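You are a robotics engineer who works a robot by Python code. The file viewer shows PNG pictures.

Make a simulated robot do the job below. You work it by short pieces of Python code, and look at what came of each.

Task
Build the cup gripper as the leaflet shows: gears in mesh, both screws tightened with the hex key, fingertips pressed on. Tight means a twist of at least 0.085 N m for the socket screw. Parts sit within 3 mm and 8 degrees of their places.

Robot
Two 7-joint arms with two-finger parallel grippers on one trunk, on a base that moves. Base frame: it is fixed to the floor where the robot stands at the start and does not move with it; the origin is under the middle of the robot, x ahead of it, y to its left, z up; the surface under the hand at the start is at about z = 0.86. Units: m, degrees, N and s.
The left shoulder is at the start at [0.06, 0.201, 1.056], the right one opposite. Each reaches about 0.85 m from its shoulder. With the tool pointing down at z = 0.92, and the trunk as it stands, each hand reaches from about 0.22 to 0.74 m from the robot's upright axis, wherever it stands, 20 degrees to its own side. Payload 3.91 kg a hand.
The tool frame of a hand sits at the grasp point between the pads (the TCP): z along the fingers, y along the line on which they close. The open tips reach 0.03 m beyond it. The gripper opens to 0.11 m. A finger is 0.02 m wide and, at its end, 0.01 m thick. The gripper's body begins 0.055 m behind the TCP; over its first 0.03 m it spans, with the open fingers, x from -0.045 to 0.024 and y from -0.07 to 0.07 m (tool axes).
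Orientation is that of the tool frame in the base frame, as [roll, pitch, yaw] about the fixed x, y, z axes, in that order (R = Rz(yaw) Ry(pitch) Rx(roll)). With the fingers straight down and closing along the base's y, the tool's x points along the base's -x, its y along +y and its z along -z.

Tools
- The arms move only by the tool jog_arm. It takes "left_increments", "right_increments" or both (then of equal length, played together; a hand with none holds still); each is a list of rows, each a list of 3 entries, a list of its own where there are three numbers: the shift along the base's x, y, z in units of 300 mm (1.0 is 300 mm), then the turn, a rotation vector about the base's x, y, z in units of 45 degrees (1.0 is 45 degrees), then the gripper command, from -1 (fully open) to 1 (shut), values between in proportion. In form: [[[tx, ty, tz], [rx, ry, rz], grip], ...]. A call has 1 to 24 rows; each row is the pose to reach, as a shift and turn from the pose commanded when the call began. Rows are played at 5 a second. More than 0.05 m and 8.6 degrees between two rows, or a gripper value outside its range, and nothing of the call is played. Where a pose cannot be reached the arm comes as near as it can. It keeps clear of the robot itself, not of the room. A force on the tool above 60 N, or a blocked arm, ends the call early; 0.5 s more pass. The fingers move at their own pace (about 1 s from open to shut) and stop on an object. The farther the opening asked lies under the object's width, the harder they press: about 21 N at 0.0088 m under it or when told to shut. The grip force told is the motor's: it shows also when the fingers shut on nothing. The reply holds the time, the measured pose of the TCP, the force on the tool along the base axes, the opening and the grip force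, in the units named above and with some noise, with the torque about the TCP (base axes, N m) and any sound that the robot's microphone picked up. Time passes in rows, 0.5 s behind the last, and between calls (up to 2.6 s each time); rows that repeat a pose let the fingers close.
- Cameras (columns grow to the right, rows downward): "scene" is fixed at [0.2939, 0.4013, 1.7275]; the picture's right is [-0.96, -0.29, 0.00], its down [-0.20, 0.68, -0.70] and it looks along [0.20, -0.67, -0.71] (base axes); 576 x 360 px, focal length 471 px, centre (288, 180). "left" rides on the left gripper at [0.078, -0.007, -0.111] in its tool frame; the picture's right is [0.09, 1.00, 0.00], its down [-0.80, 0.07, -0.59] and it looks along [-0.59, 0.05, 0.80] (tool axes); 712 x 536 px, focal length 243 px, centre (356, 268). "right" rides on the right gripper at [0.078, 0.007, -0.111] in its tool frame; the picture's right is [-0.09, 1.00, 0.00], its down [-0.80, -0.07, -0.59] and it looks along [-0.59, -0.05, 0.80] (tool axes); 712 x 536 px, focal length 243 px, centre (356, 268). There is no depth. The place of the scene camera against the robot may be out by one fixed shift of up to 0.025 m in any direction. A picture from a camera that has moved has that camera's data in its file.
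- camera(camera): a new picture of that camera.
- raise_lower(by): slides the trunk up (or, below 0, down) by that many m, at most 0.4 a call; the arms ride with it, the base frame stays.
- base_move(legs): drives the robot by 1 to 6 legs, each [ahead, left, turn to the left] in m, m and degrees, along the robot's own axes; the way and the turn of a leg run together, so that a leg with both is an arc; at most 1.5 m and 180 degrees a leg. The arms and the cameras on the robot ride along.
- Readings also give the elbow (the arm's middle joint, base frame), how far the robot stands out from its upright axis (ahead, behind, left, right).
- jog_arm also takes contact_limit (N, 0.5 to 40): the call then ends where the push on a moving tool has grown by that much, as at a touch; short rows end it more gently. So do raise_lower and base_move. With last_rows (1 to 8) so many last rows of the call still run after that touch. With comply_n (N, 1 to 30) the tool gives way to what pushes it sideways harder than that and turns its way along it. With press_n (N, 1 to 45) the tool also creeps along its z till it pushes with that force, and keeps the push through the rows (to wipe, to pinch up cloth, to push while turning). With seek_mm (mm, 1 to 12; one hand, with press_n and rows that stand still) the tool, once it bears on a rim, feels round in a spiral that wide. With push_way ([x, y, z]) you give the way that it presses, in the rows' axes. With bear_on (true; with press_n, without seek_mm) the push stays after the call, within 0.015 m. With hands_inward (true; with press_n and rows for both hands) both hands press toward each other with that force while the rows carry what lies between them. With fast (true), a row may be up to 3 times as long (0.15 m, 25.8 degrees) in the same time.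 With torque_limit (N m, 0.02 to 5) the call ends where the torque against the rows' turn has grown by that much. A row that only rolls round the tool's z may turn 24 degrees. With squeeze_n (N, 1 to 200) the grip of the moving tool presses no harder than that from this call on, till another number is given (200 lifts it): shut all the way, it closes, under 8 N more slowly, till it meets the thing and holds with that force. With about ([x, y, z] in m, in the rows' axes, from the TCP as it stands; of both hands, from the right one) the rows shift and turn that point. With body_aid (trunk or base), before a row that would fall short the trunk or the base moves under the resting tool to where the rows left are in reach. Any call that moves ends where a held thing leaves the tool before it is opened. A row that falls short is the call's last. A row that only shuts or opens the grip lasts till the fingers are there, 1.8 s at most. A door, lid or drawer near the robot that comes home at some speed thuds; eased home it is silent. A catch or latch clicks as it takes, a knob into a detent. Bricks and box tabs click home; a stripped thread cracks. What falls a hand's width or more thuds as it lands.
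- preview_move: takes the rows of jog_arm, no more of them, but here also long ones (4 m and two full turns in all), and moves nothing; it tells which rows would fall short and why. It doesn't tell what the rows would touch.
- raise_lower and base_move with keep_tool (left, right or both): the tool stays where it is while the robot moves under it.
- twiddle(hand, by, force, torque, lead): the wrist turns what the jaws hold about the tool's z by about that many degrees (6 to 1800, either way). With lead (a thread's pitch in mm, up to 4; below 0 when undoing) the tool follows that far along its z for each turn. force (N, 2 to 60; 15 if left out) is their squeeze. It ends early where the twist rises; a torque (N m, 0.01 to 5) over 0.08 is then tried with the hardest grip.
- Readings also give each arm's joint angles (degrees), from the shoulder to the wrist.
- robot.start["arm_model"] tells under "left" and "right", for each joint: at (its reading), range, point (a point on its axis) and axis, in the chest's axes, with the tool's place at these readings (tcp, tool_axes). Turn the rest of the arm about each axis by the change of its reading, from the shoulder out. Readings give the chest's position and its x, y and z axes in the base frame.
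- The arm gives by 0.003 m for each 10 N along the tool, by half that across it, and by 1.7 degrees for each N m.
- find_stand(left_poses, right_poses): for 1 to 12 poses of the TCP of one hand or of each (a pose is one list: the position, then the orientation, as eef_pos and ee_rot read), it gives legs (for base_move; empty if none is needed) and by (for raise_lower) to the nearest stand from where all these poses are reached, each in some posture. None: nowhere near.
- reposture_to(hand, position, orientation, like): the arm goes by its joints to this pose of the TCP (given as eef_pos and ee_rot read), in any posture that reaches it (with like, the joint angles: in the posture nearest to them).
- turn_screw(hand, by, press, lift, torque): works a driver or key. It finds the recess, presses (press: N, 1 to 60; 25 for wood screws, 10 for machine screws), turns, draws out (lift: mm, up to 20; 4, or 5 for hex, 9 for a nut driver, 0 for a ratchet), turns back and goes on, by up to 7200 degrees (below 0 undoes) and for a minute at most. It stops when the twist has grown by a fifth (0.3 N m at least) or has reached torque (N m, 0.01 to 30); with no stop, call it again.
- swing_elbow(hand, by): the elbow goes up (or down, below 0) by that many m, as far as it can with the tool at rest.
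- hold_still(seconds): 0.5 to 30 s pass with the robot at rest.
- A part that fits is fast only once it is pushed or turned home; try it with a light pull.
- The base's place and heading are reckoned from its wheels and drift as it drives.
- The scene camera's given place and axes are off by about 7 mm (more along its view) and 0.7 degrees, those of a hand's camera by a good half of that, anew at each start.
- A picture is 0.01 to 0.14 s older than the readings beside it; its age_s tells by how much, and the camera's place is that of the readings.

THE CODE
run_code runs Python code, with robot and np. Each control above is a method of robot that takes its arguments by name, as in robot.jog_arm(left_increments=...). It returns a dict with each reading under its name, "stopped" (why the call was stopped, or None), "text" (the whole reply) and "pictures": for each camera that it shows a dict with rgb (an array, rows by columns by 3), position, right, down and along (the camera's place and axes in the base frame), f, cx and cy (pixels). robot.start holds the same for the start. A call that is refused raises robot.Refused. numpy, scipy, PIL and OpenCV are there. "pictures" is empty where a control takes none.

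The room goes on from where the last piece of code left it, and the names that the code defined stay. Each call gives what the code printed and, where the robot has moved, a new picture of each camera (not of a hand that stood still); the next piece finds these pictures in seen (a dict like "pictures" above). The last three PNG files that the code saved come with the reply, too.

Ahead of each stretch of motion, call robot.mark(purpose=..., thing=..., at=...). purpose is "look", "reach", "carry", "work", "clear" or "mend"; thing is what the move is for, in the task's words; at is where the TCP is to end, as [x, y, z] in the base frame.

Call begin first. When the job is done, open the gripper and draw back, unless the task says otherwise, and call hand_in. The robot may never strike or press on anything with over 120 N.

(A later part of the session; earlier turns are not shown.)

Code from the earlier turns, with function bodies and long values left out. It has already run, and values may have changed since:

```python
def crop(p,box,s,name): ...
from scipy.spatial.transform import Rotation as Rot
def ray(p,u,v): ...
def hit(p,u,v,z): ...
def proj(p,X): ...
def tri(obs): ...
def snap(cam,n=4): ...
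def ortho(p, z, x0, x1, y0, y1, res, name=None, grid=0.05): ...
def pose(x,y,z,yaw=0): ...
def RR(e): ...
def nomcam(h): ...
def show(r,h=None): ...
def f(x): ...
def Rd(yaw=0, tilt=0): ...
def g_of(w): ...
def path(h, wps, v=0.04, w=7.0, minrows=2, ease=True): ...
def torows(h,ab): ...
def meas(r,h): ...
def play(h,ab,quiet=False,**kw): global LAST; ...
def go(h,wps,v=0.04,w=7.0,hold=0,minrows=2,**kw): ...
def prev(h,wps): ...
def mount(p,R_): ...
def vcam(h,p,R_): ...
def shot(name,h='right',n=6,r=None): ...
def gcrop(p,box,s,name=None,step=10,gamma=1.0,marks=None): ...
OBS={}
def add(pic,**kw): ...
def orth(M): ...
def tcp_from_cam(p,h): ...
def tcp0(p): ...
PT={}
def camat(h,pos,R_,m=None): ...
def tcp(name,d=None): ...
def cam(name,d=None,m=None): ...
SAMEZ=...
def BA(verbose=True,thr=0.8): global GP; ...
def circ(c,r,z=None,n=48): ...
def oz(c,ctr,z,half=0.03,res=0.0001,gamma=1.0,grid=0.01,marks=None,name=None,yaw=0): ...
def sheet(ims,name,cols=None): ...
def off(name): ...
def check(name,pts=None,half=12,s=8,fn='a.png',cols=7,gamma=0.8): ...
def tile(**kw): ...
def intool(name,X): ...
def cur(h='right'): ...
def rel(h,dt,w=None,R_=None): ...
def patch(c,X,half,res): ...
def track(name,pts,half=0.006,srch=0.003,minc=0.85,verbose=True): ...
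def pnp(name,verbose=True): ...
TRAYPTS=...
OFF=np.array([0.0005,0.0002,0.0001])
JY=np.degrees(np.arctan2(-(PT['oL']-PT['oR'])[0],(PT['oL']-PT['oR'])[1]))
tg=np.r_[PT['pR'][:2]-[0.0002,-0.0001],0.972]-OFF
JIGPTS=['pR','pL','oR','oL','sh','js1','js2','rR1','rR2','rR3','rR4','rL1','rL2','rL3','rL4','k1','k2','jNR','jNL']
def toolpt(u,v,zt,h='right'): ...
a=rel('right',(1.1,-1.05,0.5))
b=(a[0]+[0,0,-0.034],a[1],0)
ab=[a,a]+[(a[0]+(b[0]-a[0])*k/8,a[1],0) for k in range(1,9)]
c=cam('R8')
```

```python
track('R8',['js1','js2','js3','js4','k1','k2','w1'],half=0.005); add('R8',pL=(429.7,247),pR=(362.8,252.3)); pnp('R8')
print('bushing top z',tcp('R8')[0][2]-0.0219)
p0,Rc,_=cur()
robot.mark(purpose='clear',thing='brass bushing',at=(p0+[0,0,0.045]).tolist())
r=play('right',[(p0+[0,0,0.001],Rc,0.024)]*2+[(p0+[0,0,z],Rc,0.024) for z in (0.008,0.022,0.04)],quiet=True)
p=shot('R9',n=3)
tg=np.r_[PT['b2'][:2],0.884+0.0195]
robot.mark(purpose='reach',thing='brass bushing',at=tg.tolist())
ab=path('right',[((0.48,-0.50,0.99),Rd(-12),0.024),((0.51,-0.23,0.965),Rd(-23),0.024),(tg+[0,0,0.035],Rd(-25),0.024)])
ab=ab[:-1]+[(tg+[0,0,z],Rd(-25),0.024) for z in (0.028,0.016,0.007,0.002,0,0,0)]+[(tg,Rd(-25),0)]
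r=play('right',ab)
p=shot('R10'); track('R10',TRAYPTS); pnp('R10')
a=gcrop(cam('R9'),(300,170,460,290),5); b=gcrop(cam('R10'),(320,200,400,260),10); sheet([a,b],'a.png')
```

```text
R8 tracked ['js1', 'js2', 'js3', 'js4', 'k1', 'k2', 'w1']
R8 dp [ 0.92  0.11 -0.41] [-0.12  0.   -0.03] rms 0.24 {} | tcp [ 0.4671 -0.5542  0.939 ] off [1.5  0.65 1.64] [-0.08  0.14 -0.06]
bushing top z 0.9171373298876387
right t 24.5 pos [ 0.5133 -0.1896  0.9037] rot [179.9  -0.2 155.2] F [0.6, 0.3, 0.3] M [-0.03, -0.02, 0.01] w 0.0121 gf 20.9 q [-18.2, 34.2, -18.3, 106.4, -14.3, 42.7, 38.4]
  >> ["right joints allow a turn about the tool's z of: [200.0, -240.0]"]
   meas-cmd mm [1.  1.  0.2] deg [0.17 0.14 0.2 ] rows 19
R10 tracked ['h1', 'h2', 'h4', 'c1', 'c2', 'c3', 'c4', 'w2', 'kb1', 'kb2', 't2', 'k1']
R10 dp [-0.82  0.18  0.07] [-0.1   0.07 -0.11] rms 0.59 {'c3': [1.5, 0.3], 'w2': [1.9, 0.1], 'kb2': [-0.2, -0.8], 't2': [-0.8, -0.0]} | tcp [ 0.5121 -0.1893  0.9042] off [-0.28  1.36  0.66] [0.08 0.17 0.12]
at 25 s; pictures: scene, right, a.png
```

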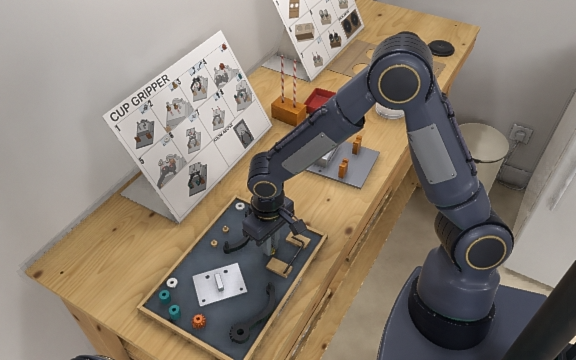

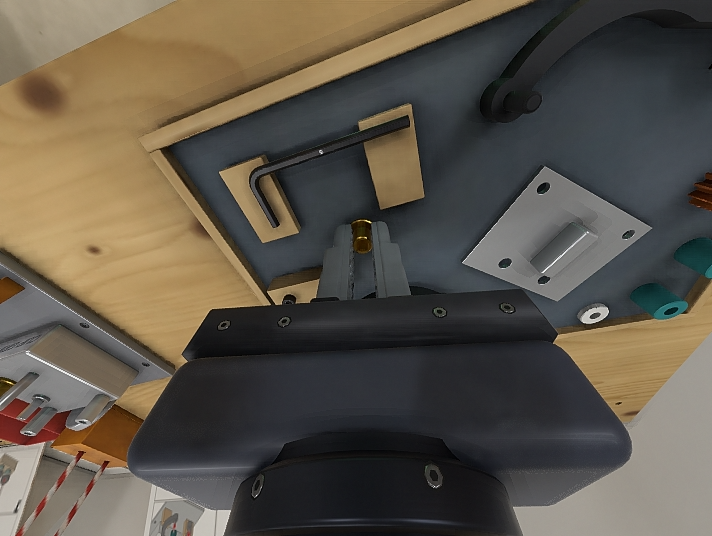

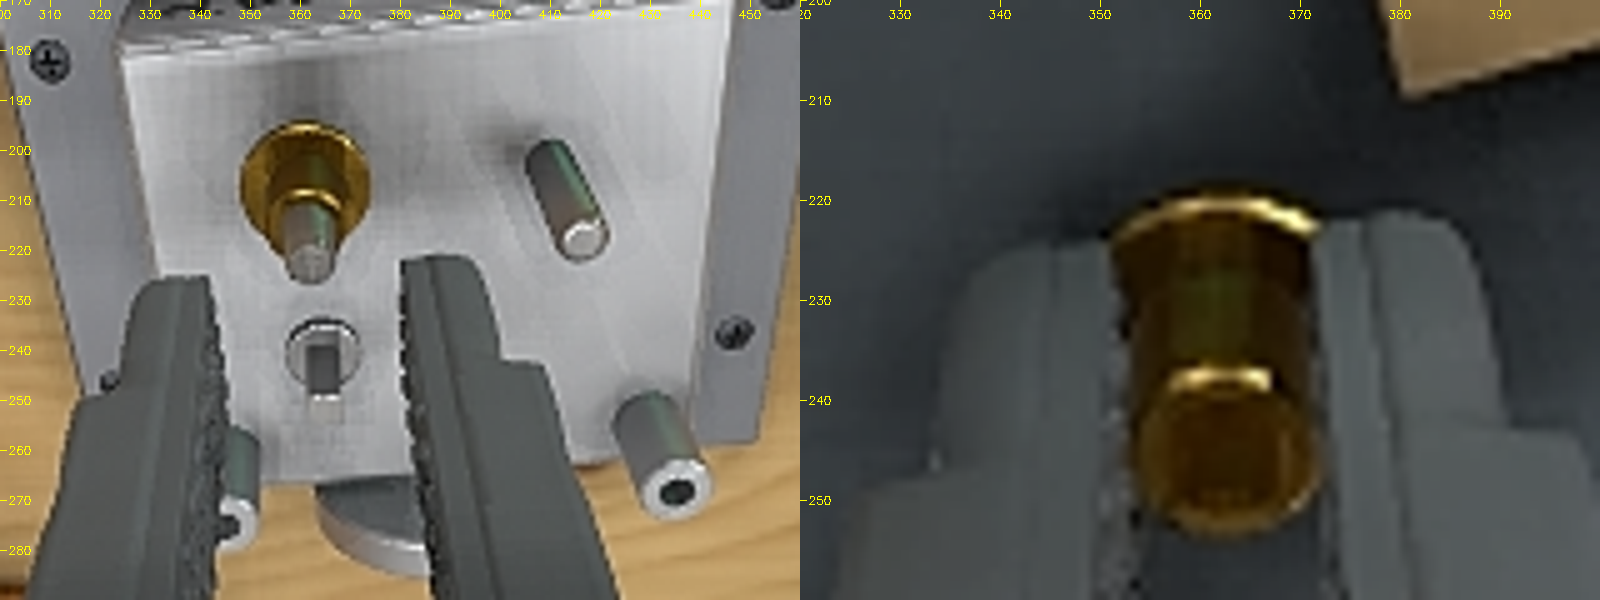

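```python
for k in ['c3','w2','t2','kb2']: OBS.pop(('R10',k),None)
pnp('R10')
ht=toolpt(362.3,245.2,(tcp('R10')[0][2]-0.8841)*1000); print(ht)
OFF=np.array([0.0012,0.0011,0.0])
Rj=Rd(-10)
tg=np.r_[(PT['pL']-Rj.apply(ht/1000))[:2],0.930+(ht[2]+17+3)/1000]-OFF
robot.mark(purpose='carry',thing='brass bushing',at=[0.473,-0.514,0.938])
p0,Rc,_=cur()
r=go('right',[(p0+[0,0,0.035],Rc,0),((0.505,-0.25,0.98),Rd(-22),0),(tg+[0.002,0.02,0.015],Rd(-11),0),(tg,Rj,0)])
p=shot('R11')
track('R11',['js1','js2','js3','js4','k1','k2','w1','oR','rR1','rR4','rL1','rL3','rL4'],half=0.005); pnp('R11')
print(intool('R11',PT['pL'])*1e3)
c=cam('R11'); gcrop(c,(270,170,430,290),8,'b.png',marks=[(proj(c,circ(PT['pR'],0.004)),(255,0,0),'c'),(proj(c,circ(PT['pL'],0.004,0.901)),(0,255,0),'c')])
```

```text
R10 dp [-0.83  0.04  0.06] [-0.1   0.04 -0.07] rms 0.26 {} | tcp [ 0.512  -0.1894  0.9042] off [-0.29  1.22  0.66] [0.07 0.14 0.15]
[-1.33295593 -0.03389903 20.05951641]
right t 27.4 pos [ 0.4716 -0.5153  0.97  ] rot [-179.9    0.3  169.8] F [0.2, 1.7, 0.2] M [0.0, -0.03, -0.01] w 0.0121 gf 20.7 q [20.4, 23.8, -22.3, 84.6, -7.3, 60.1, -26.9]
  >> ["right joints allow a turn about the tool's z of: [240.0, -160.0]"]
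   meas-cmd mm [ 0.5 -0.2 -0.1] deg [-0.15 -0.28 -0.2 ] rows 12
R11 tracked ['js1', 'js2', 'js3', 'k1', 'k2', 'w1', 'oR', 'rR4']
R11 dp [-0.05 -0.87  0.01] [-0.1  -0.04 -0.07] rms 0.23 {} | tcp [ 0.4714 -0.5156  0.9703] off [ 0.31 -0.49  0.22] [-0.2  -0.26 -0.25]
[-1.71668911  1.80193364 40.2380714 ]
at 27 s; pictures: scene, right, b.png
```

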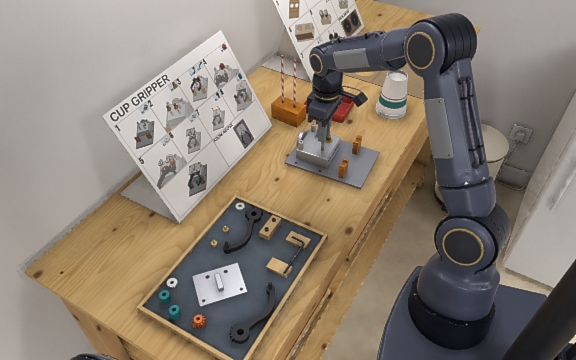

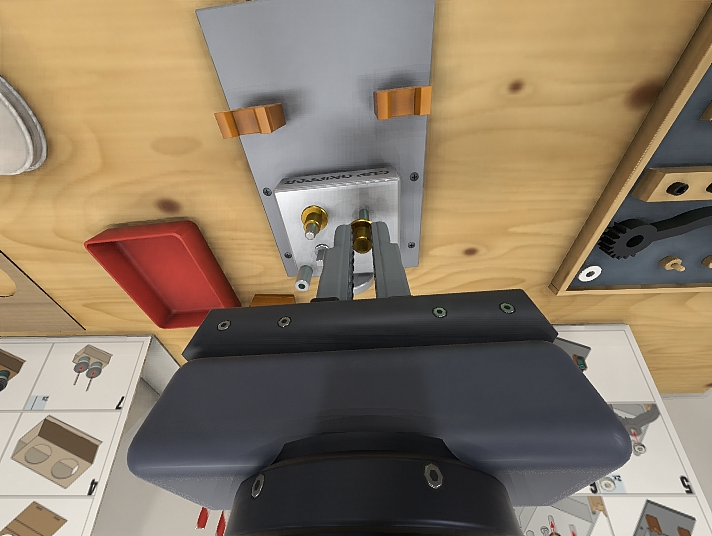

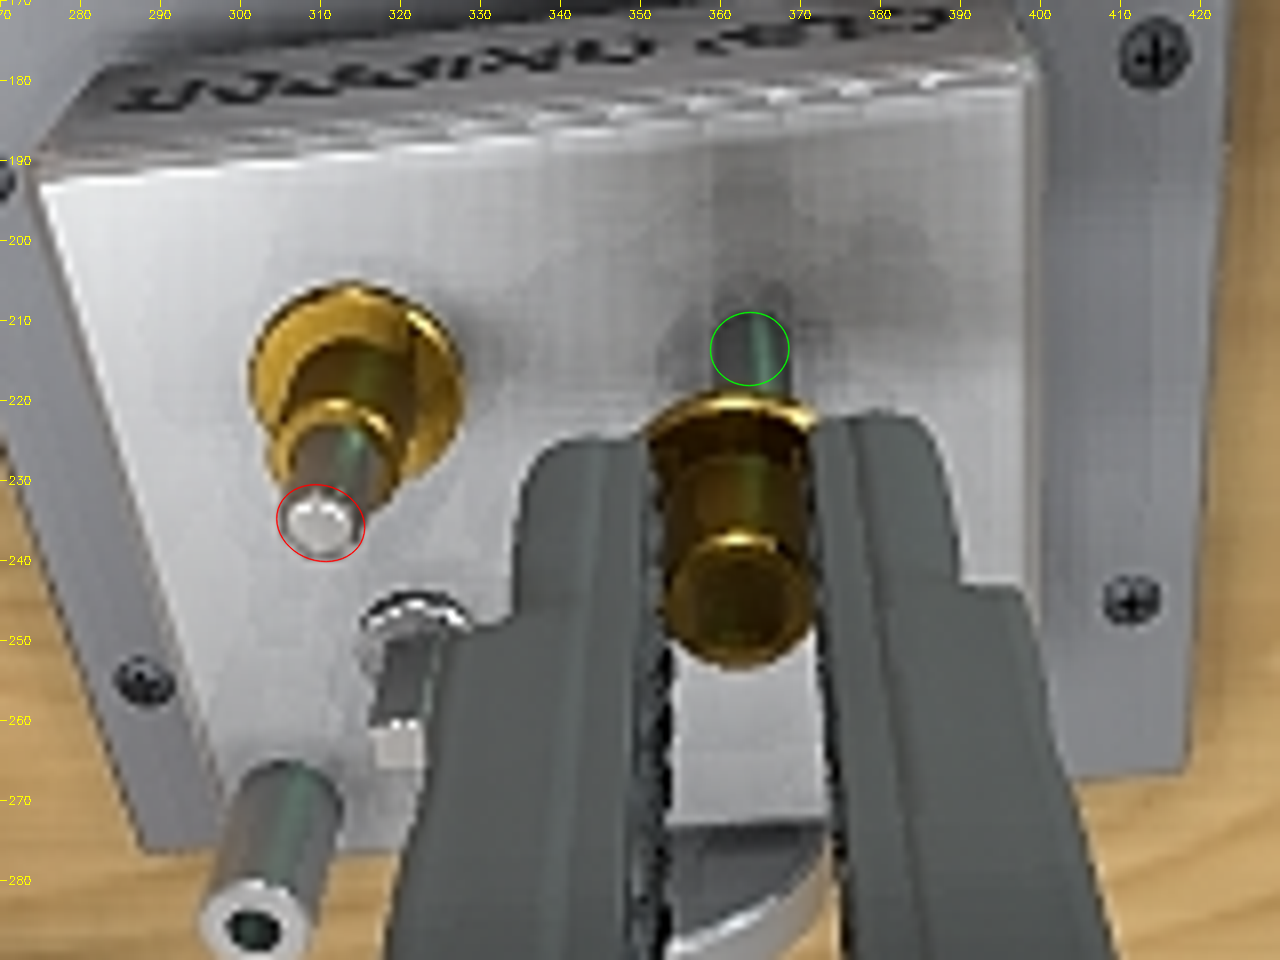

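```python
a=rel('right',(-0.4,1.8,0.5)); dz=0.0335
ab=[a,a]+[(a[0]+np.array([0,0,-dz])*k/8,a[1],0) for k in range(1,9)]
r=play('right',ab,contact_limit=6)
p=shot('R12'); track('R12',['js1','js2','js3','js4','k1','k2','w1','oR','rR1','rR4','rL1','rL3','rL4'],half=0.005); pnp('R12')
print('top z',tcp('R12')[0][2]-0.02006)
c=cam('R12'); gcrop(c,(270,170,430,290),8,'b.png')
```

```text
right t 29.9 pos [ 0.4723 -0.5136  0.9364] rot [-179.9    0.3  169.8] F [2.0, -0.6, 2.0] M [0.01, 0.01, -0.04] w 0.0121 gf 21.3 q [21.8, 26.6, -22.0, 86.7, -6.5, 55.0, -27.2]
  >> ["right joints allow a turn about the tool's z of: [240.0, -160.0]"]
   meas-cmd mm [ 0.5 -0.2  0.3] deg [-0.15 -0.28 -0.2 ] rows 10
R12 tracked ['js1', 'js2', 'js3', 'k1', 'k2', 'w1', 'rR1', 'rR4']
R12 dp [0.24 0.1  0.18] [-0.03 -0.05  0.02] rms 0.35 {'rR4': [-0.4, -1.0]} | tcp [ 0.4721 -0.5139  0.937 ] off [ 0.31 -0.45  0.93] [-0.13 -0.27 -0.24]
top z 0.9169337219545602
at 30 s; pictures: scene, right, b.png
```

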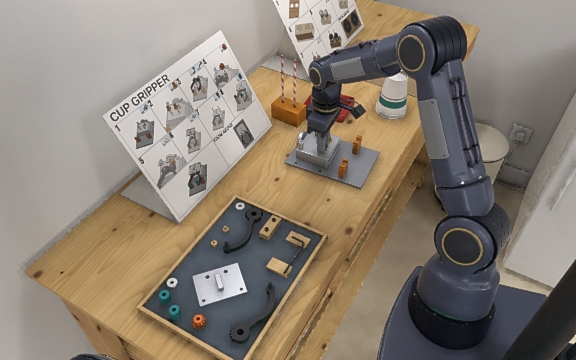

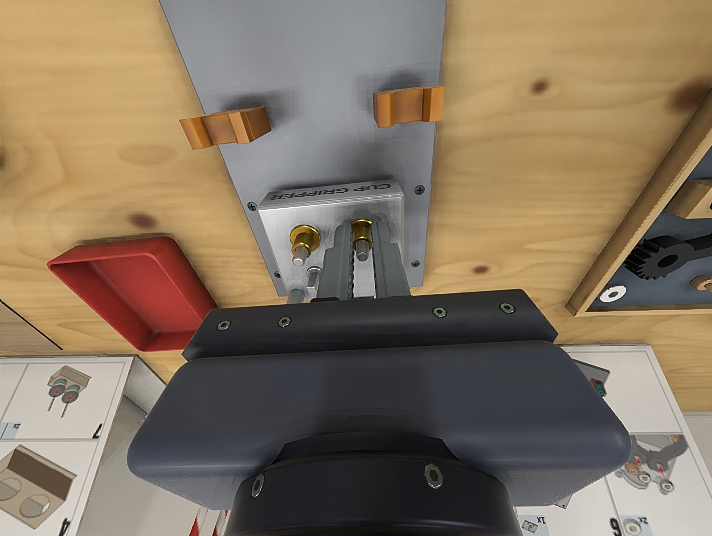

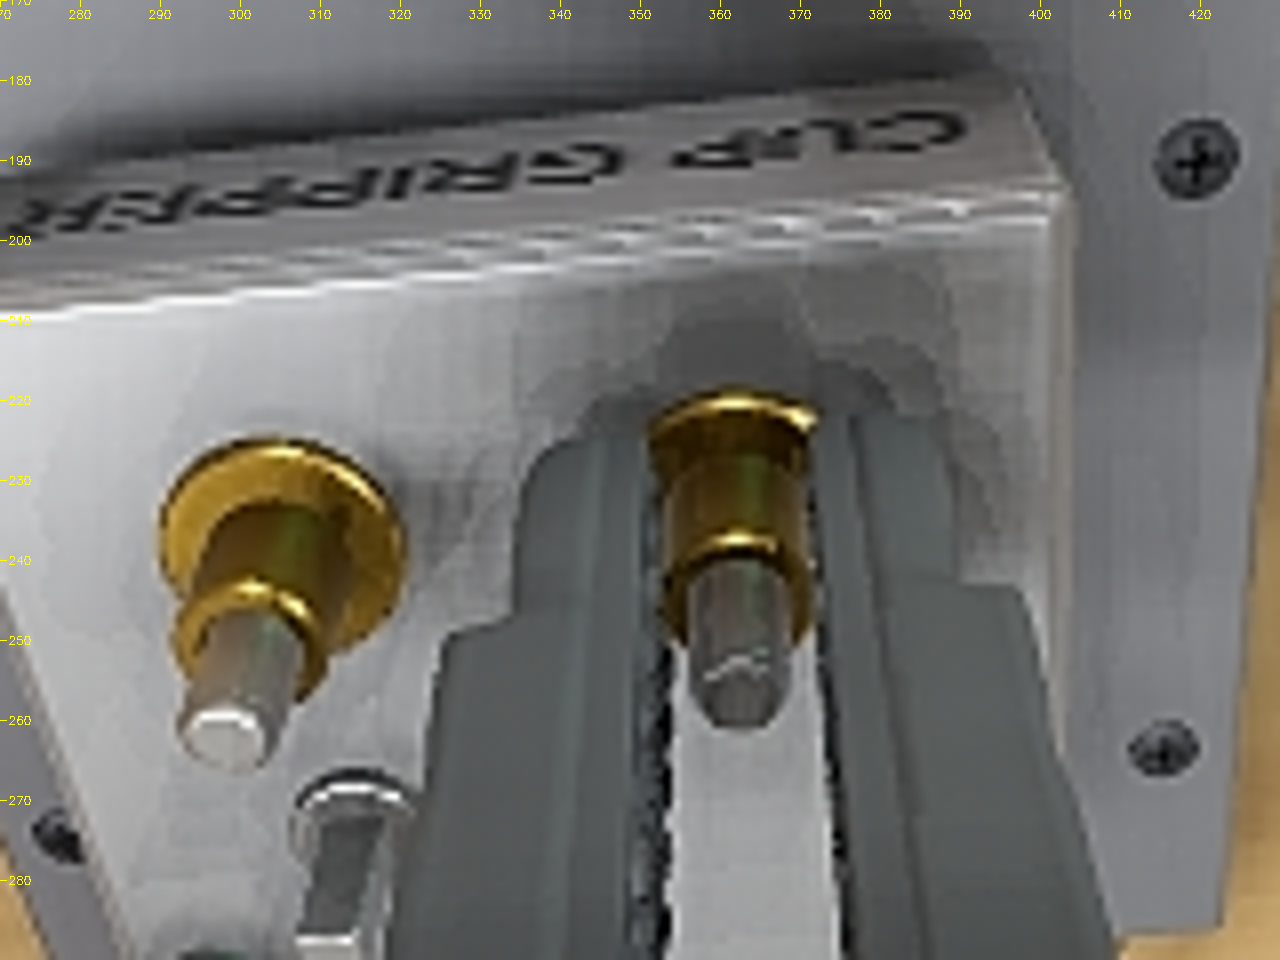

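```python
OBS.pop(('R12','rR4'),None); add('R12',pR=(298.7,262.3),pL=(362.8,257.2)); add('R11',pR=(309.9,235.2))
track('R9',['js1','js2','js3','k1','k2','w1','oL','rR1','rR4','rL1','rL3','rL4'],half=0.005); add('R9',pL=(416.3,217.3),pR=(361.8,222.4))
BA(thr=0.9)
print(PT['fA'],PT['fB'],PT['pL'],PT['pR'])
zf=PT['fA'][2]
oz(cam('R4'),(0.58,-0.22),zf,0.075,0.00012,gamma=0.6,name='a.png')
oz(cam('R3'),(0.58,-0.22),zf,0.075,0.00012,gamma=0.6,name='b.png')
oz(cam('R3'),(0.49,-0.035),zf,0.085,0.00014,gamma=0.6,name='c.png')
```

```text
R9 tracked ['js1', 'js2', 'js3', 'k1', 'k2', 'w1', 'oL', 'rR1', 'rR4', 'rL1', 'rL3', 'rL4']
right mount mm [ 4.11 -2.39 -5.34] deg [ 0.39 -0.31  0.46] sd [0.56 0.25 0.88] [0.07 0.09 0.07]
left mount mm [-4.89 -1.03  4.52] deg [-0.24 -0.19 -0.09] sd [1.74 1.61 2.03] [0.18 0.19 0.14]
GP [ 9.75  0.36 28.98  0.08] cost 97.56107239116635
L0 [0.8 0.2 0.1] [-0.02 -0.02 -0.01] rms 0.17 {}
L1 [-0.  -0.1 -0.2] [0.03 0.01 0.02] rms 0.13 {}
R0 [-0.4 -0.5  0.1] [-0.01  0.    0.01] rms 0.2 {}
R1 [-0.3  0.2  0.7] [0.05 0.01 0.01] rms 0.27 {}
R10 [-0.6 -0.  -0.1] [-0.03  0.01 -0.05] rms 0.14 {}
R11 [-0.3 -0.9  0. ] [-0.07 -0.02 -0.05] rms 0.18 {}
R12 [-0. -0.  0.] [ 0.05 -0.05  0.05] rms 0.17 {}
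R2 [-0.6 -0.   0. ] [-0.02  0.03 -0.01] rms 0.15 {}
R3 [0.5 0.1 1.1] [ 0.03 -0.05  0.01] rms 0.2 {}
R4 [ 0.1 -0.2 -0.2] [-0.   -0.04 -0.01] rms 0.14 {}
R5 [ 0.  -0.4 -0.3] [ 0.07  0.01 -0.02] rms 0.12 {}
R6 [-0.5 -0.2 -0.4] [-0.    0.12  0.02] rms 0.2 {}
R7 [ 0.4  0.5 -0.4] [0.04 0.01 0.04] rms 0.16 {}
R8 [ 0.6  0.  -0.5] [-0.08  0.01 -0.01] rms 0.12 {}
R9 [0.6 1.  0.3] [-0.01  0.01  0.  ] rms 0.2 {}
S0 [ 4.9 -2.9  2.9] [ 0.29  0.   -0.28] rms 0.21 {}
[ 0.1 -0.4] [ 0.1 -0.8] [-0.2 -0.1] [-0.3 -0. ] [-0.2  0.1] [0.1 1. ] [0.1 0.4] [ 0.3 -0.1] 
[ 0.5798955  -0.2713151   0.88140113] [0.50638639 0.01708867 0.88143957] [ 0.4731592  -0.51423697  0.93021667] [ 0.46633425 -0.55369509  0.93010129]
at 30 s; pictures: a.png, b.png, c.png
```

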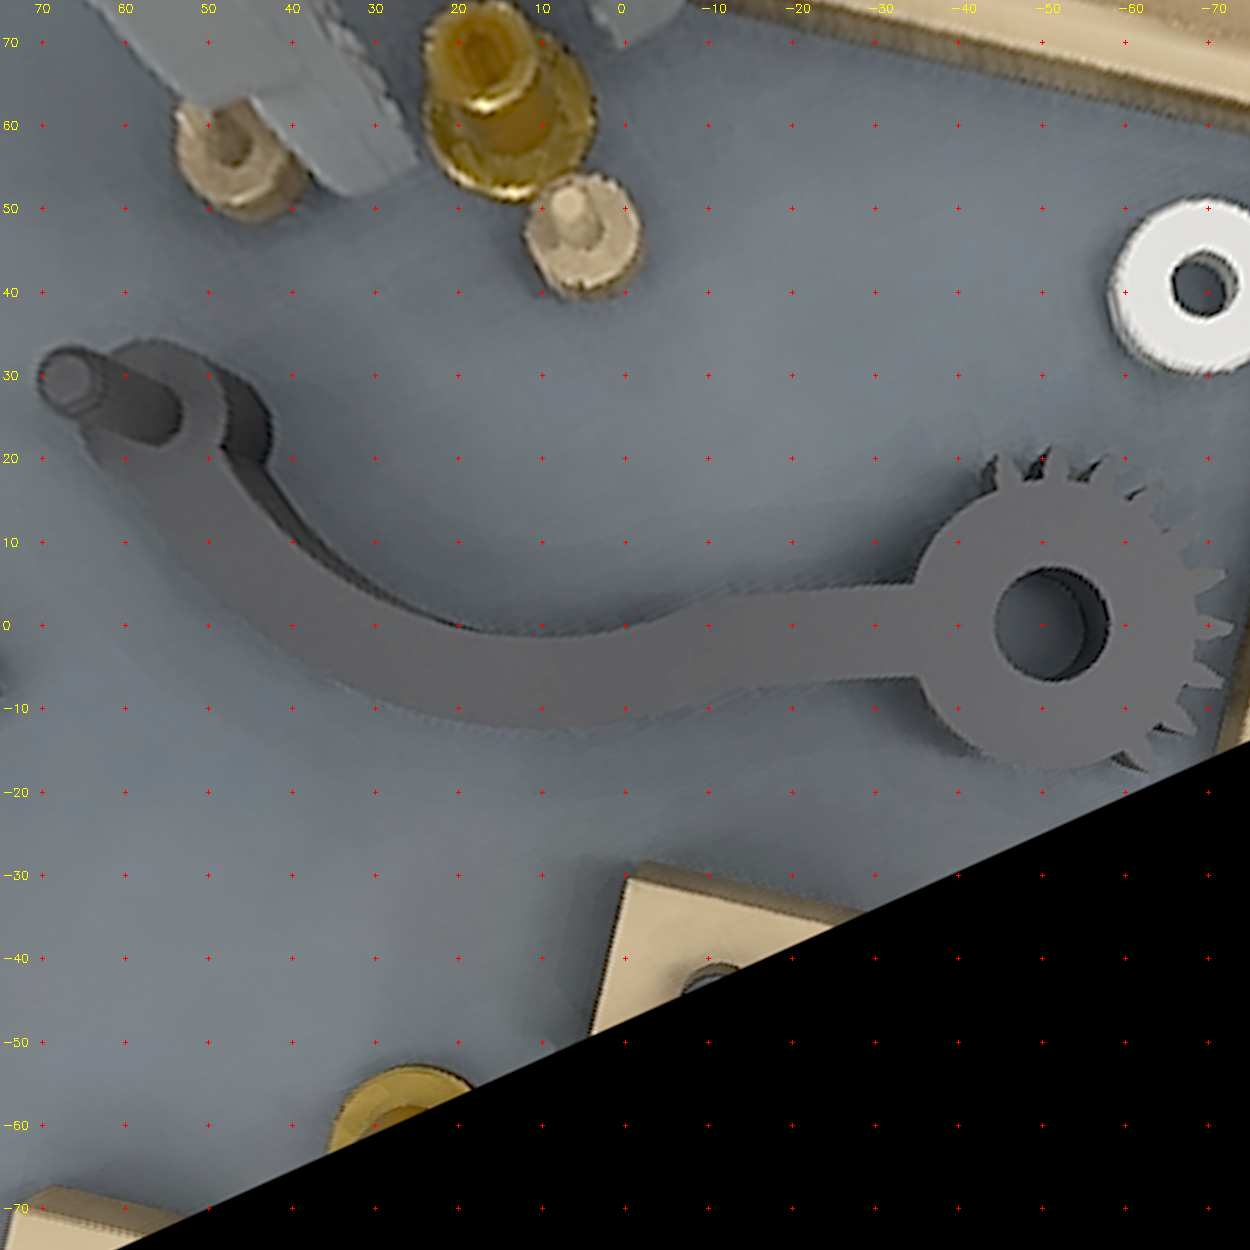

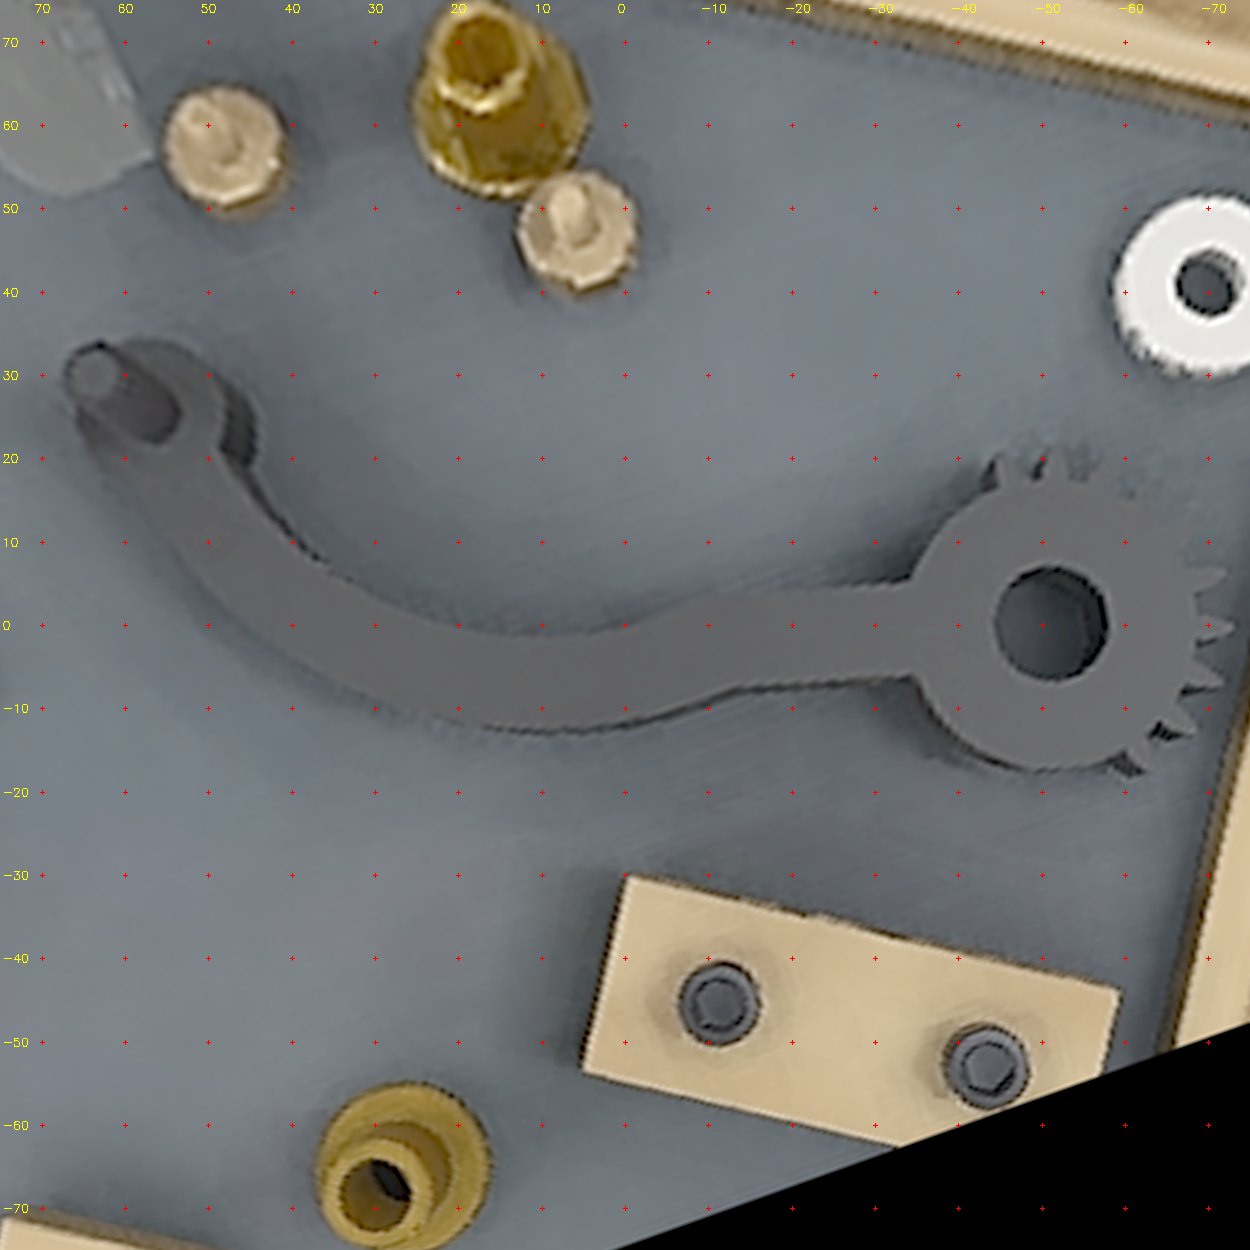

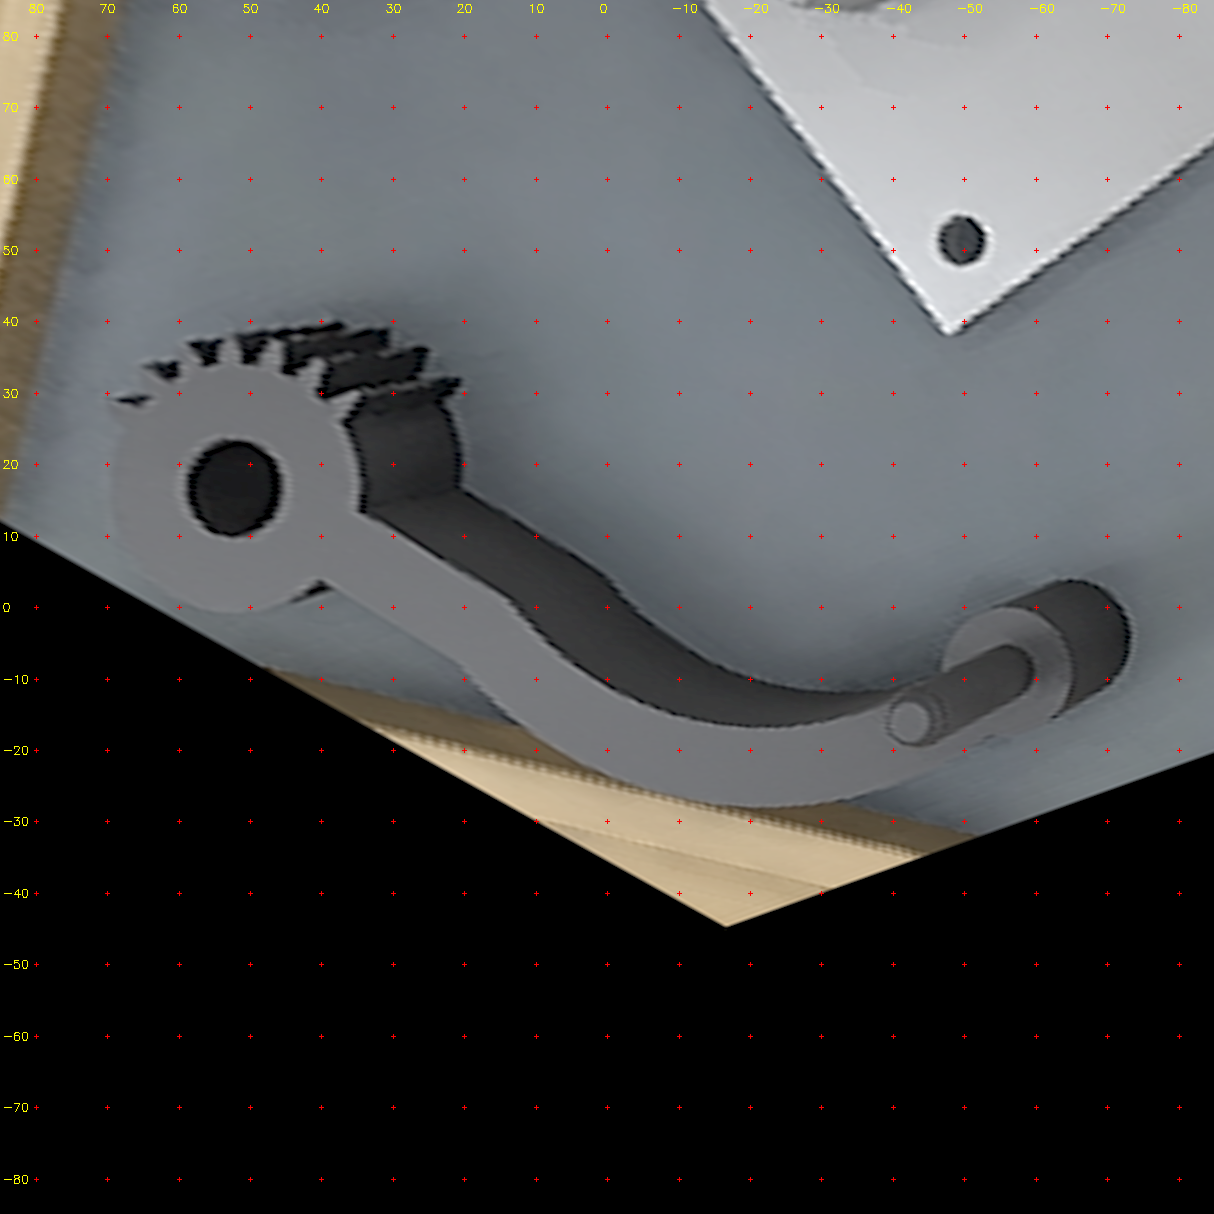

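```python
JO=(PT['pL']+PT['pR'])/2; JO[2]=0
d=PT['oL']-PT['oR']; d2=PT['rL3']-PT['rR1']; JY=np.degrees(np.arctan2(-d[0],d[1])); print(JY,np.degrees(np.arctan2(-d2[0],d2[1])))
JY=-9.95
RJ=Rot.from_euler('z',JY,degrees=True)
def toJ(X): return RJ.inv().apply(np.array(X)-JO)*1000
def frJ(x): return RJ.apply(np.array(x,float)/1000)+JO
for n in ['pL','pR','oL','oR','sh','rR1','rR2','rR3','rR4','rL1','rL2','rL3','rL4']: print(n,np.round(toJ(PT[n]),1))
# finger A outline from the ortho picture (pixel -> mm), relative to hub
def px(pts,ctr,half,res): 
    pts=np.array(pts,float)+0.5; return np.stack([ctr[0]+half-pts[:,1]*res,ctr[1]+half-pts[:,0]*res],-1)
inner=px([(912,584),(850,587),(790,590),(725,596),(690,611),(640,626),(590,634),(540,636),(490,633),(440,623),(390,606),(340,581),(295,548),(255,504),(222,452)],(0.58,-0.22),0.075,0.00012)
outer=px([(917,676),(850,681),(790,685),(738,690),(700,704),(640,721),(590,728),(540,730),(480,725),(420,713),(360,692),(300,660),(245,620),(195,570),(150,510),(112,465)],(0.58,-0.22),0.075,0.00012)
hubA=px([(1052,623)],(0.58,-0.22),0.075,0.00012)[0]; tipA=px([(150,411)],(0.58,-0.22),0.075,0.00012)[0]
mid0=(inner[0]+outer[0])/2; mid1=(inner[3]+outer[3])/2
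angA=np.degrees(np.arctan2(*(mid1-mid0)[::-1])); print('arm dir',angA,np.degrees(np.arctan2(*(mid1-hubA)[::-1])),'tip',np.linalg.norm(tipA-hubA),np.degrees(np.arctan2(*(tipA-hubA)[::-1])))
def r2(a): a=np.radians(a); return np.array([[np.cos(a),-np.sin(a)],[np.sin(a),np.cos(a)]])
angA=93.2
FA={'in':(inner-hubA)@r2(angA)*1000,'out':(outer-hubA)@r2(angA)*1000,'tip':(tipA-hubA)@r2(angA)*1000,'teeth':np.arange(16,-150,-18)-angA}
print(np.round(FA['in'],1),np.round(FA['out'],1),FA['tip'])
def gear(angs,rr=17.5,rt=21.8):
    o=[]
    for a in angs:
        o.append(np.array([[rr,-1.5],[rt,-0.35],[rt,0.35],[rr,1.5]])@r2(a).T)
    return o
def fmarks(F,hub,ang,z,col=(255,0,0),mir=1):
    def T(q): 
        q=np.array(q)*[1,mir]; return np.c_[q@r2(ang).T/1000+hub[:2],np.full(len(q),z)]
    m=[(T(F['in']),col,'o'),(T(F['out']),col,'o'),(T(circ([0,0,0],6.8)[:,:2]),col,'c'),(T(circ([0,0,0],17.5)[:,:2]),col,'c'),(T(circ([*F['tip'],0],8.7)[:,:2]),col,'c'),(T(circ([*F['tip'],0],4)[:,:2]),col,'c')]
    return m+[(T(g),col,'o') for g in gear(F['teeth'])]
ims=[]
for nm,z in [('R6',0.9103),('R11',0.9025)]:
    ims.append(oz(cam(nm),frJ([-45,0,0]),z,0.075,0.0002,yaw=JY,marks=fmarks(FA,PT['pR'],JY+180+27,z)+fmarks(FA,PT['pL'],JY+180-27,z,mir=-1)))
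sheet(ims,'a.png')
```

```text
-10.006262781208203 -9.8524985796842
pL [ -0.   20.  930.2]
pR [  0.  -20.  930.1]
oL [ 52.7  40.2 924.3]
oR [ 52.6 -39.6 924.3]
sh [ 32.2 -19.8 920.8]
rR1 [-78.6 -66.  910.1]
rR2 [-64.8 -66.1 910.1]
rR3 [-78.8 -34.  910.2]
rR4 [-64.8 -34.2 910.1]
rL1 [-78.8  34.1 910.1]
rL2 [-65.2  34.1 910.2]
rL3 [-78.9  65.8 910.1]
rL4 [-65.2  65.8 910.1]
arm dir 94.06336599293307 93.57076951686471 tip 0.11118943834735381 76.77364292706866
[[ 16.5  -5.6]
 [ 24.   -5.7]
 [ 31.2  -5.7]
 [ 39.   -5.4]
 [ 43.3  -3.9]
 [ 49.4  -2.4]
 [ 55.4  -1.8]
 [ 61.4  -1.9]
 [ 67.4  -2.6]
 [ 73.3  -4.1]
 [ 79.2  -6.5]
 [ 85.   -9.8]
 [ 90.2 -14.1]
 [ 94.7 -19.6]
 [ 98.3 -26. ]] [[ 16.5   5.4]
 [ 24.6   5.6]
 [ 31.8   5.7]
 [ 38.1   5.9]
 [ 42.7   7.3]
 [ 50.    9. ]
 [ 56.1   9.5]
 [ 62.1   9.4]
 [ 69.2   8.4]
 [ 76.3   6.5]
 [ 83.4   3.6]
 [ 90.3  -0.6]
 [ 96.7  -5.8]
 [102.3 -12.1]
 [107.3 -19.6]
 [111.6 -25.2]] [106.65112923 -31.44245274]
at 30 s; pictures: a.png
```

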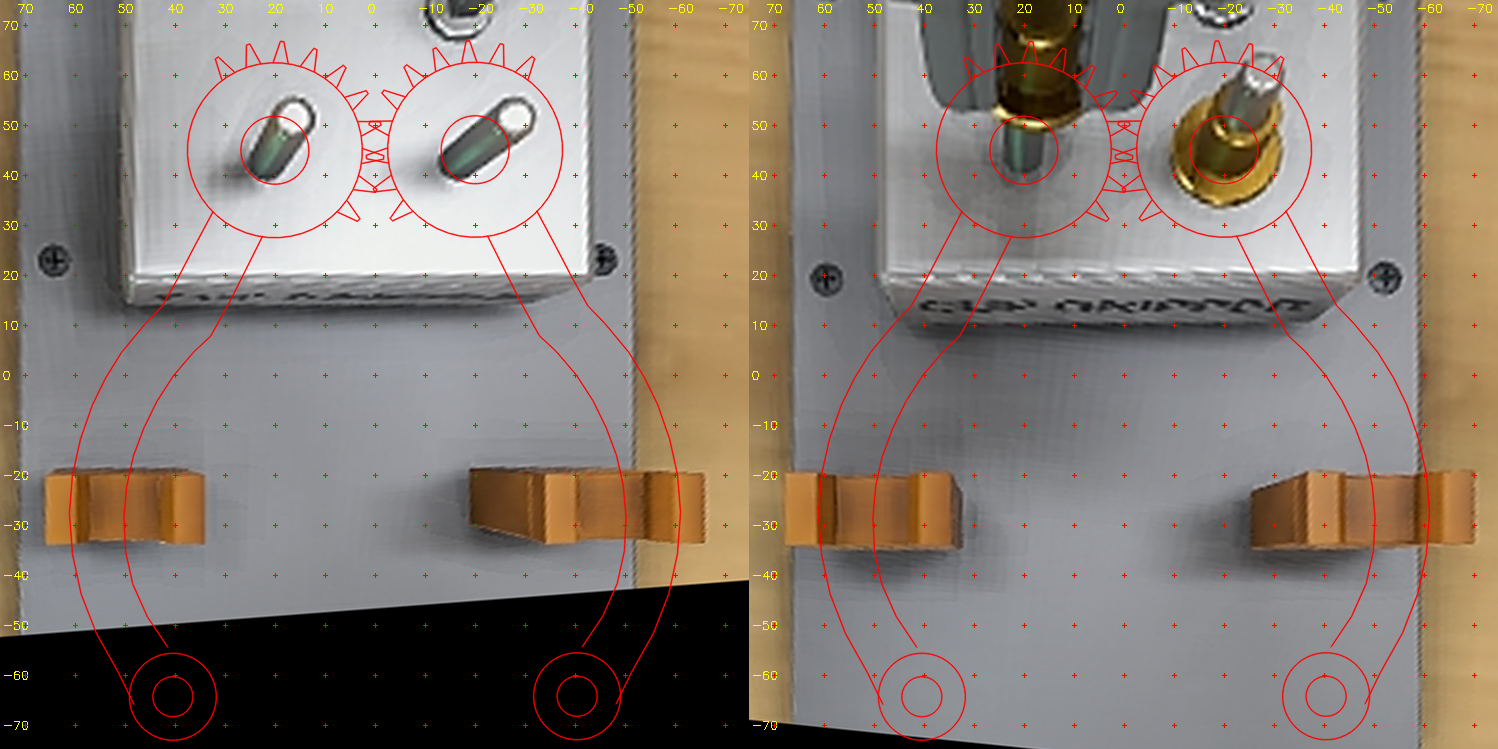

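```python
p0,Rc,_=cur()
robot.mark(purpose='clear',thing='brass bushing',at=(p0+[0,0,0.045]).tolist())
r=play('right',[(p0+[0,0,0.001],Rc,0.024)]*2+[(p0+[0,0,z],Rc,0.024) for z in (0.008,0.022,0.04)],quiet=True)
p=shot('R13',n=3)
gA=np.r_[hubA+0.030*r2(93.3)[:,0],0.8992]; RA=Rd(93.3-180)
robot.mark(purpose='reach',thing='right gear finger',at=gA.tolist())
tg=gA-[0,0.0005,0.0003]
ab=path('right',[((0.485,-0.48,0.99),Rd(-18),0.024),((0.57,-0.27,0.965),Rd(-78),0.024),(tg+[0,0,0.04],RA,0.024)])
ab=ab[:-1]+[(tg+[0,0,z],RA,0.024) for z in (0.032,0.019,0.009,0.003,0,0,0)]+[(tg,RA,0)]
r=play('right',ab)
p=shot('R14'); track('R14',TRAYPTS); pnp('R14')
c=cam('R14'); zf=PT['fA'][2]
mk=[(proj(c,m[0]),)+m[1:] for m in fmarks(FA,hubA,93.2,zf)]
a=gcrop(cam('R13'),(270,170,430,290),5); b=gcrop(c,(260,40,460,300),4,marks=mk,gamma=0.6); sheet([a,b],'a.png')
```

```text
right t 35.8 pos [ 0.5785 -0.2414  0.8978] rot [-179.9    0.    93.3] F [-0.2, -0.1, 0.7] M [-0.02, 0.0, -0.03] w 0.0106 gf 21.1 q [-19.2, 43.5, -32.5, 91.0, 2.1, 48.6, 80.1]
  >> ["right joints allow a turn about the tool's z of: [130.0, -290.0]"]
   meas-cmd mm [ 0.   0.4 -1.1] deg [-0.01  0.1  -0.  ] rows 20
R14 tracked ['c1', 'kb1', 'kb2']
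R14 dp [0.1  0.61 0.08] [ 0.01 -0.    0.01] rms 0.12 {} | tcp [ 0.5782 -0.24    0.8992] off [-0.29  1.81  0.27] [-0.05  0.14  0.01]
at 36 s; pictures: scene, right, a.png
```

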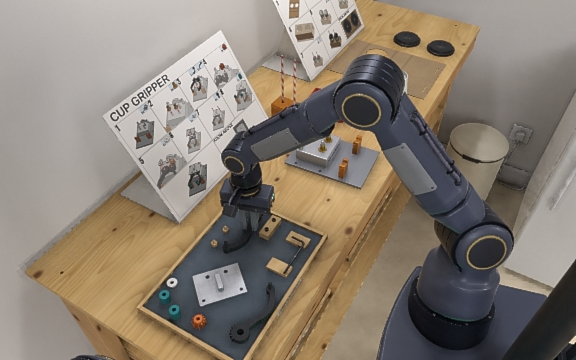

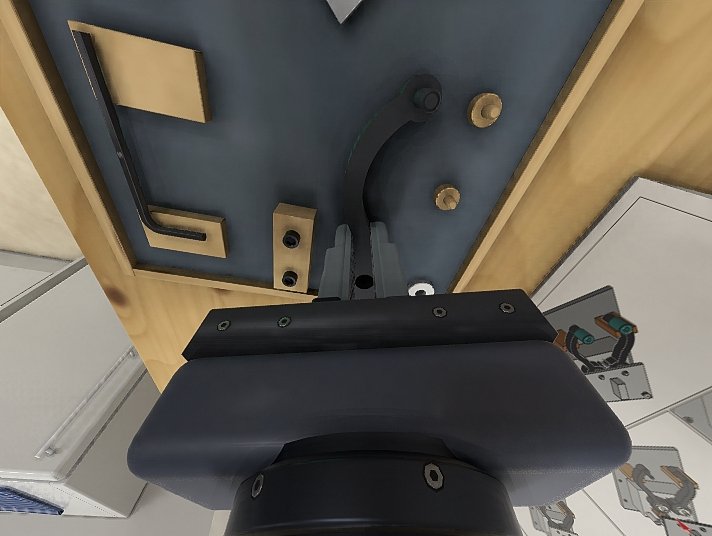

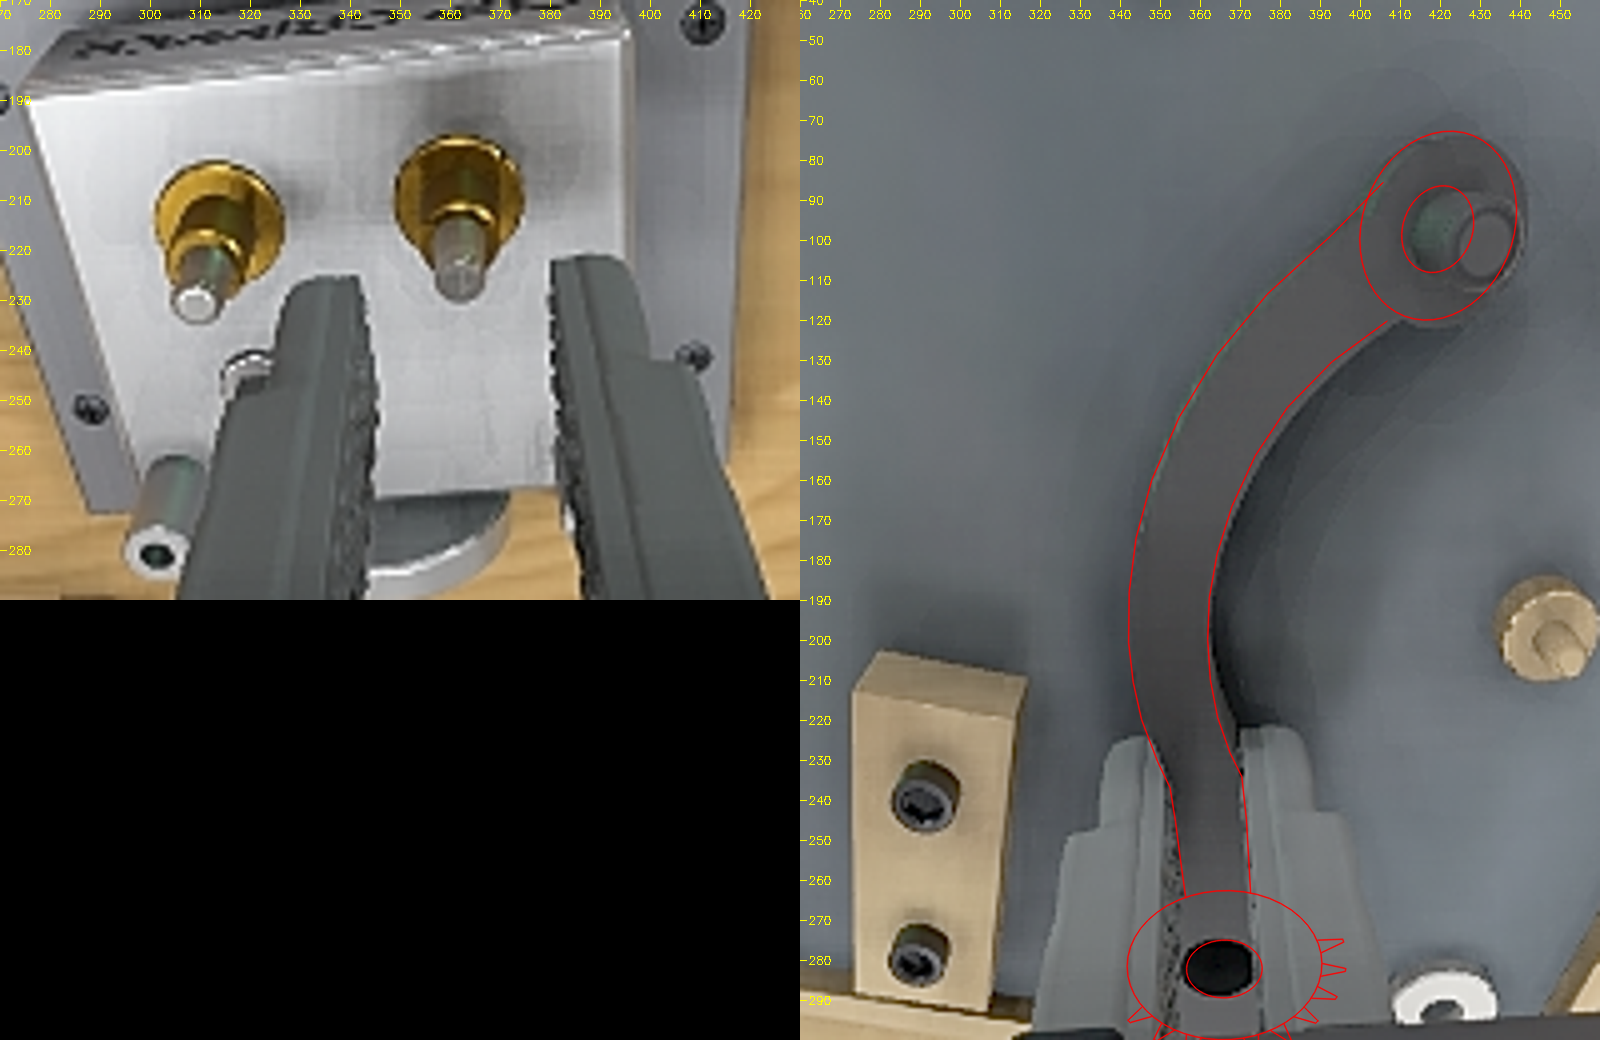

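```python
zt=17.8
hub_t=toolpt(364.8,281.8,zt); tip_t=toolpt(421.3,98,zt); print(hub_t,tip_t,np.linalg.norm(hub_t-tip_t))
def place_pose(hub_t,tip_t,hubW,angW,zTCP):
    # yaw so that hub->tip has world heading angW
    d=Rd(0).apply(tip_t-hub_t); yaw=(angW-np.degrees(np.arctan2(d[1],d[0]))+180)%360-180
    R_=Rd(yaw); p=np.array(hubW)-R_.apply(hub_t/1000); p[2]=zTCP; return p,R_,yaw
tipang=np.degrees(np.arctan2(FA['tip'][1],FA['tip'][0])); print(tipang)
tg,RT,yw=place_pose(hub_t,tip_t,PT['pR'],JY+180+22.7+tipang,0.9655); print(tg,yw)
OFF=np.array([0.0006,0.0002,0.0]); tg=tg-OFF
robot.mark(purpose='carry',thing='right gear finger',at=[tg[0],tg[1],0.935])
p0,Rc,_=cur()
r=go('right',[(p0+[0,0,0.045],Rc,0),((0.555,-0.30,0.98),Rd(-68),0),(tg+[0.008,0.025,0.015],Rd(yw-6),0),(tg,RT,0)])
p=shot('R15')
JT=['js1','js2','js3','js4','k1','k2','w1','oL','oR','pL','rR1','rR2','rR3','rR4','rL1','rL2','rL3','rL4','jNL','jNR']
track('R15',JT,half=0.005); pnp('R15')
c=cam('R15'); gcrop(c,(260,40,480,300),5,'a.png',gamma=0.6)
```

```text
[-30.67635086  -0.62133683  17.8       ] [75.00906887 32.79543223 17.8       ] 110.84262898143075
-16.42635707293135
[ 0.43640343 -0.56044566  0.9655    ] 13.870123808931965
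right t 39.9 pos [ 0.4366 -0.5618  0.9647] rot [ 1.798e+02 -1.000e-01 -1.662e+02] F [0.0, 0.4, 0.3] M [-0.01, 0.03, 0.02] w 0.0106 gf 20.9 q [29.6, 23.5, -20.0, 82.5, -6.6, 60.8, -58.3]
  >> ["right joints allow a turn about the tool's z of: [270.0, -120.0]"]
   meas-cmd mm [ 0.8 -1.2 -0.8] deg [ 0.17  0.14 -0.07] rows 18
R15 tracked ['js3', 'k1', 'rL2', 'rL3']
R15 dp [ 0.67 -0.4  -0.14] [-0.    0.    0.02] rms 0.19 {} | tcp [ 0.4371 -0.5616  0.9655] off [ 1.26 -0.92  0.04] [ 0.12  0.13 -0.04]
at 40 s; pictures: scene, right, a.png
```

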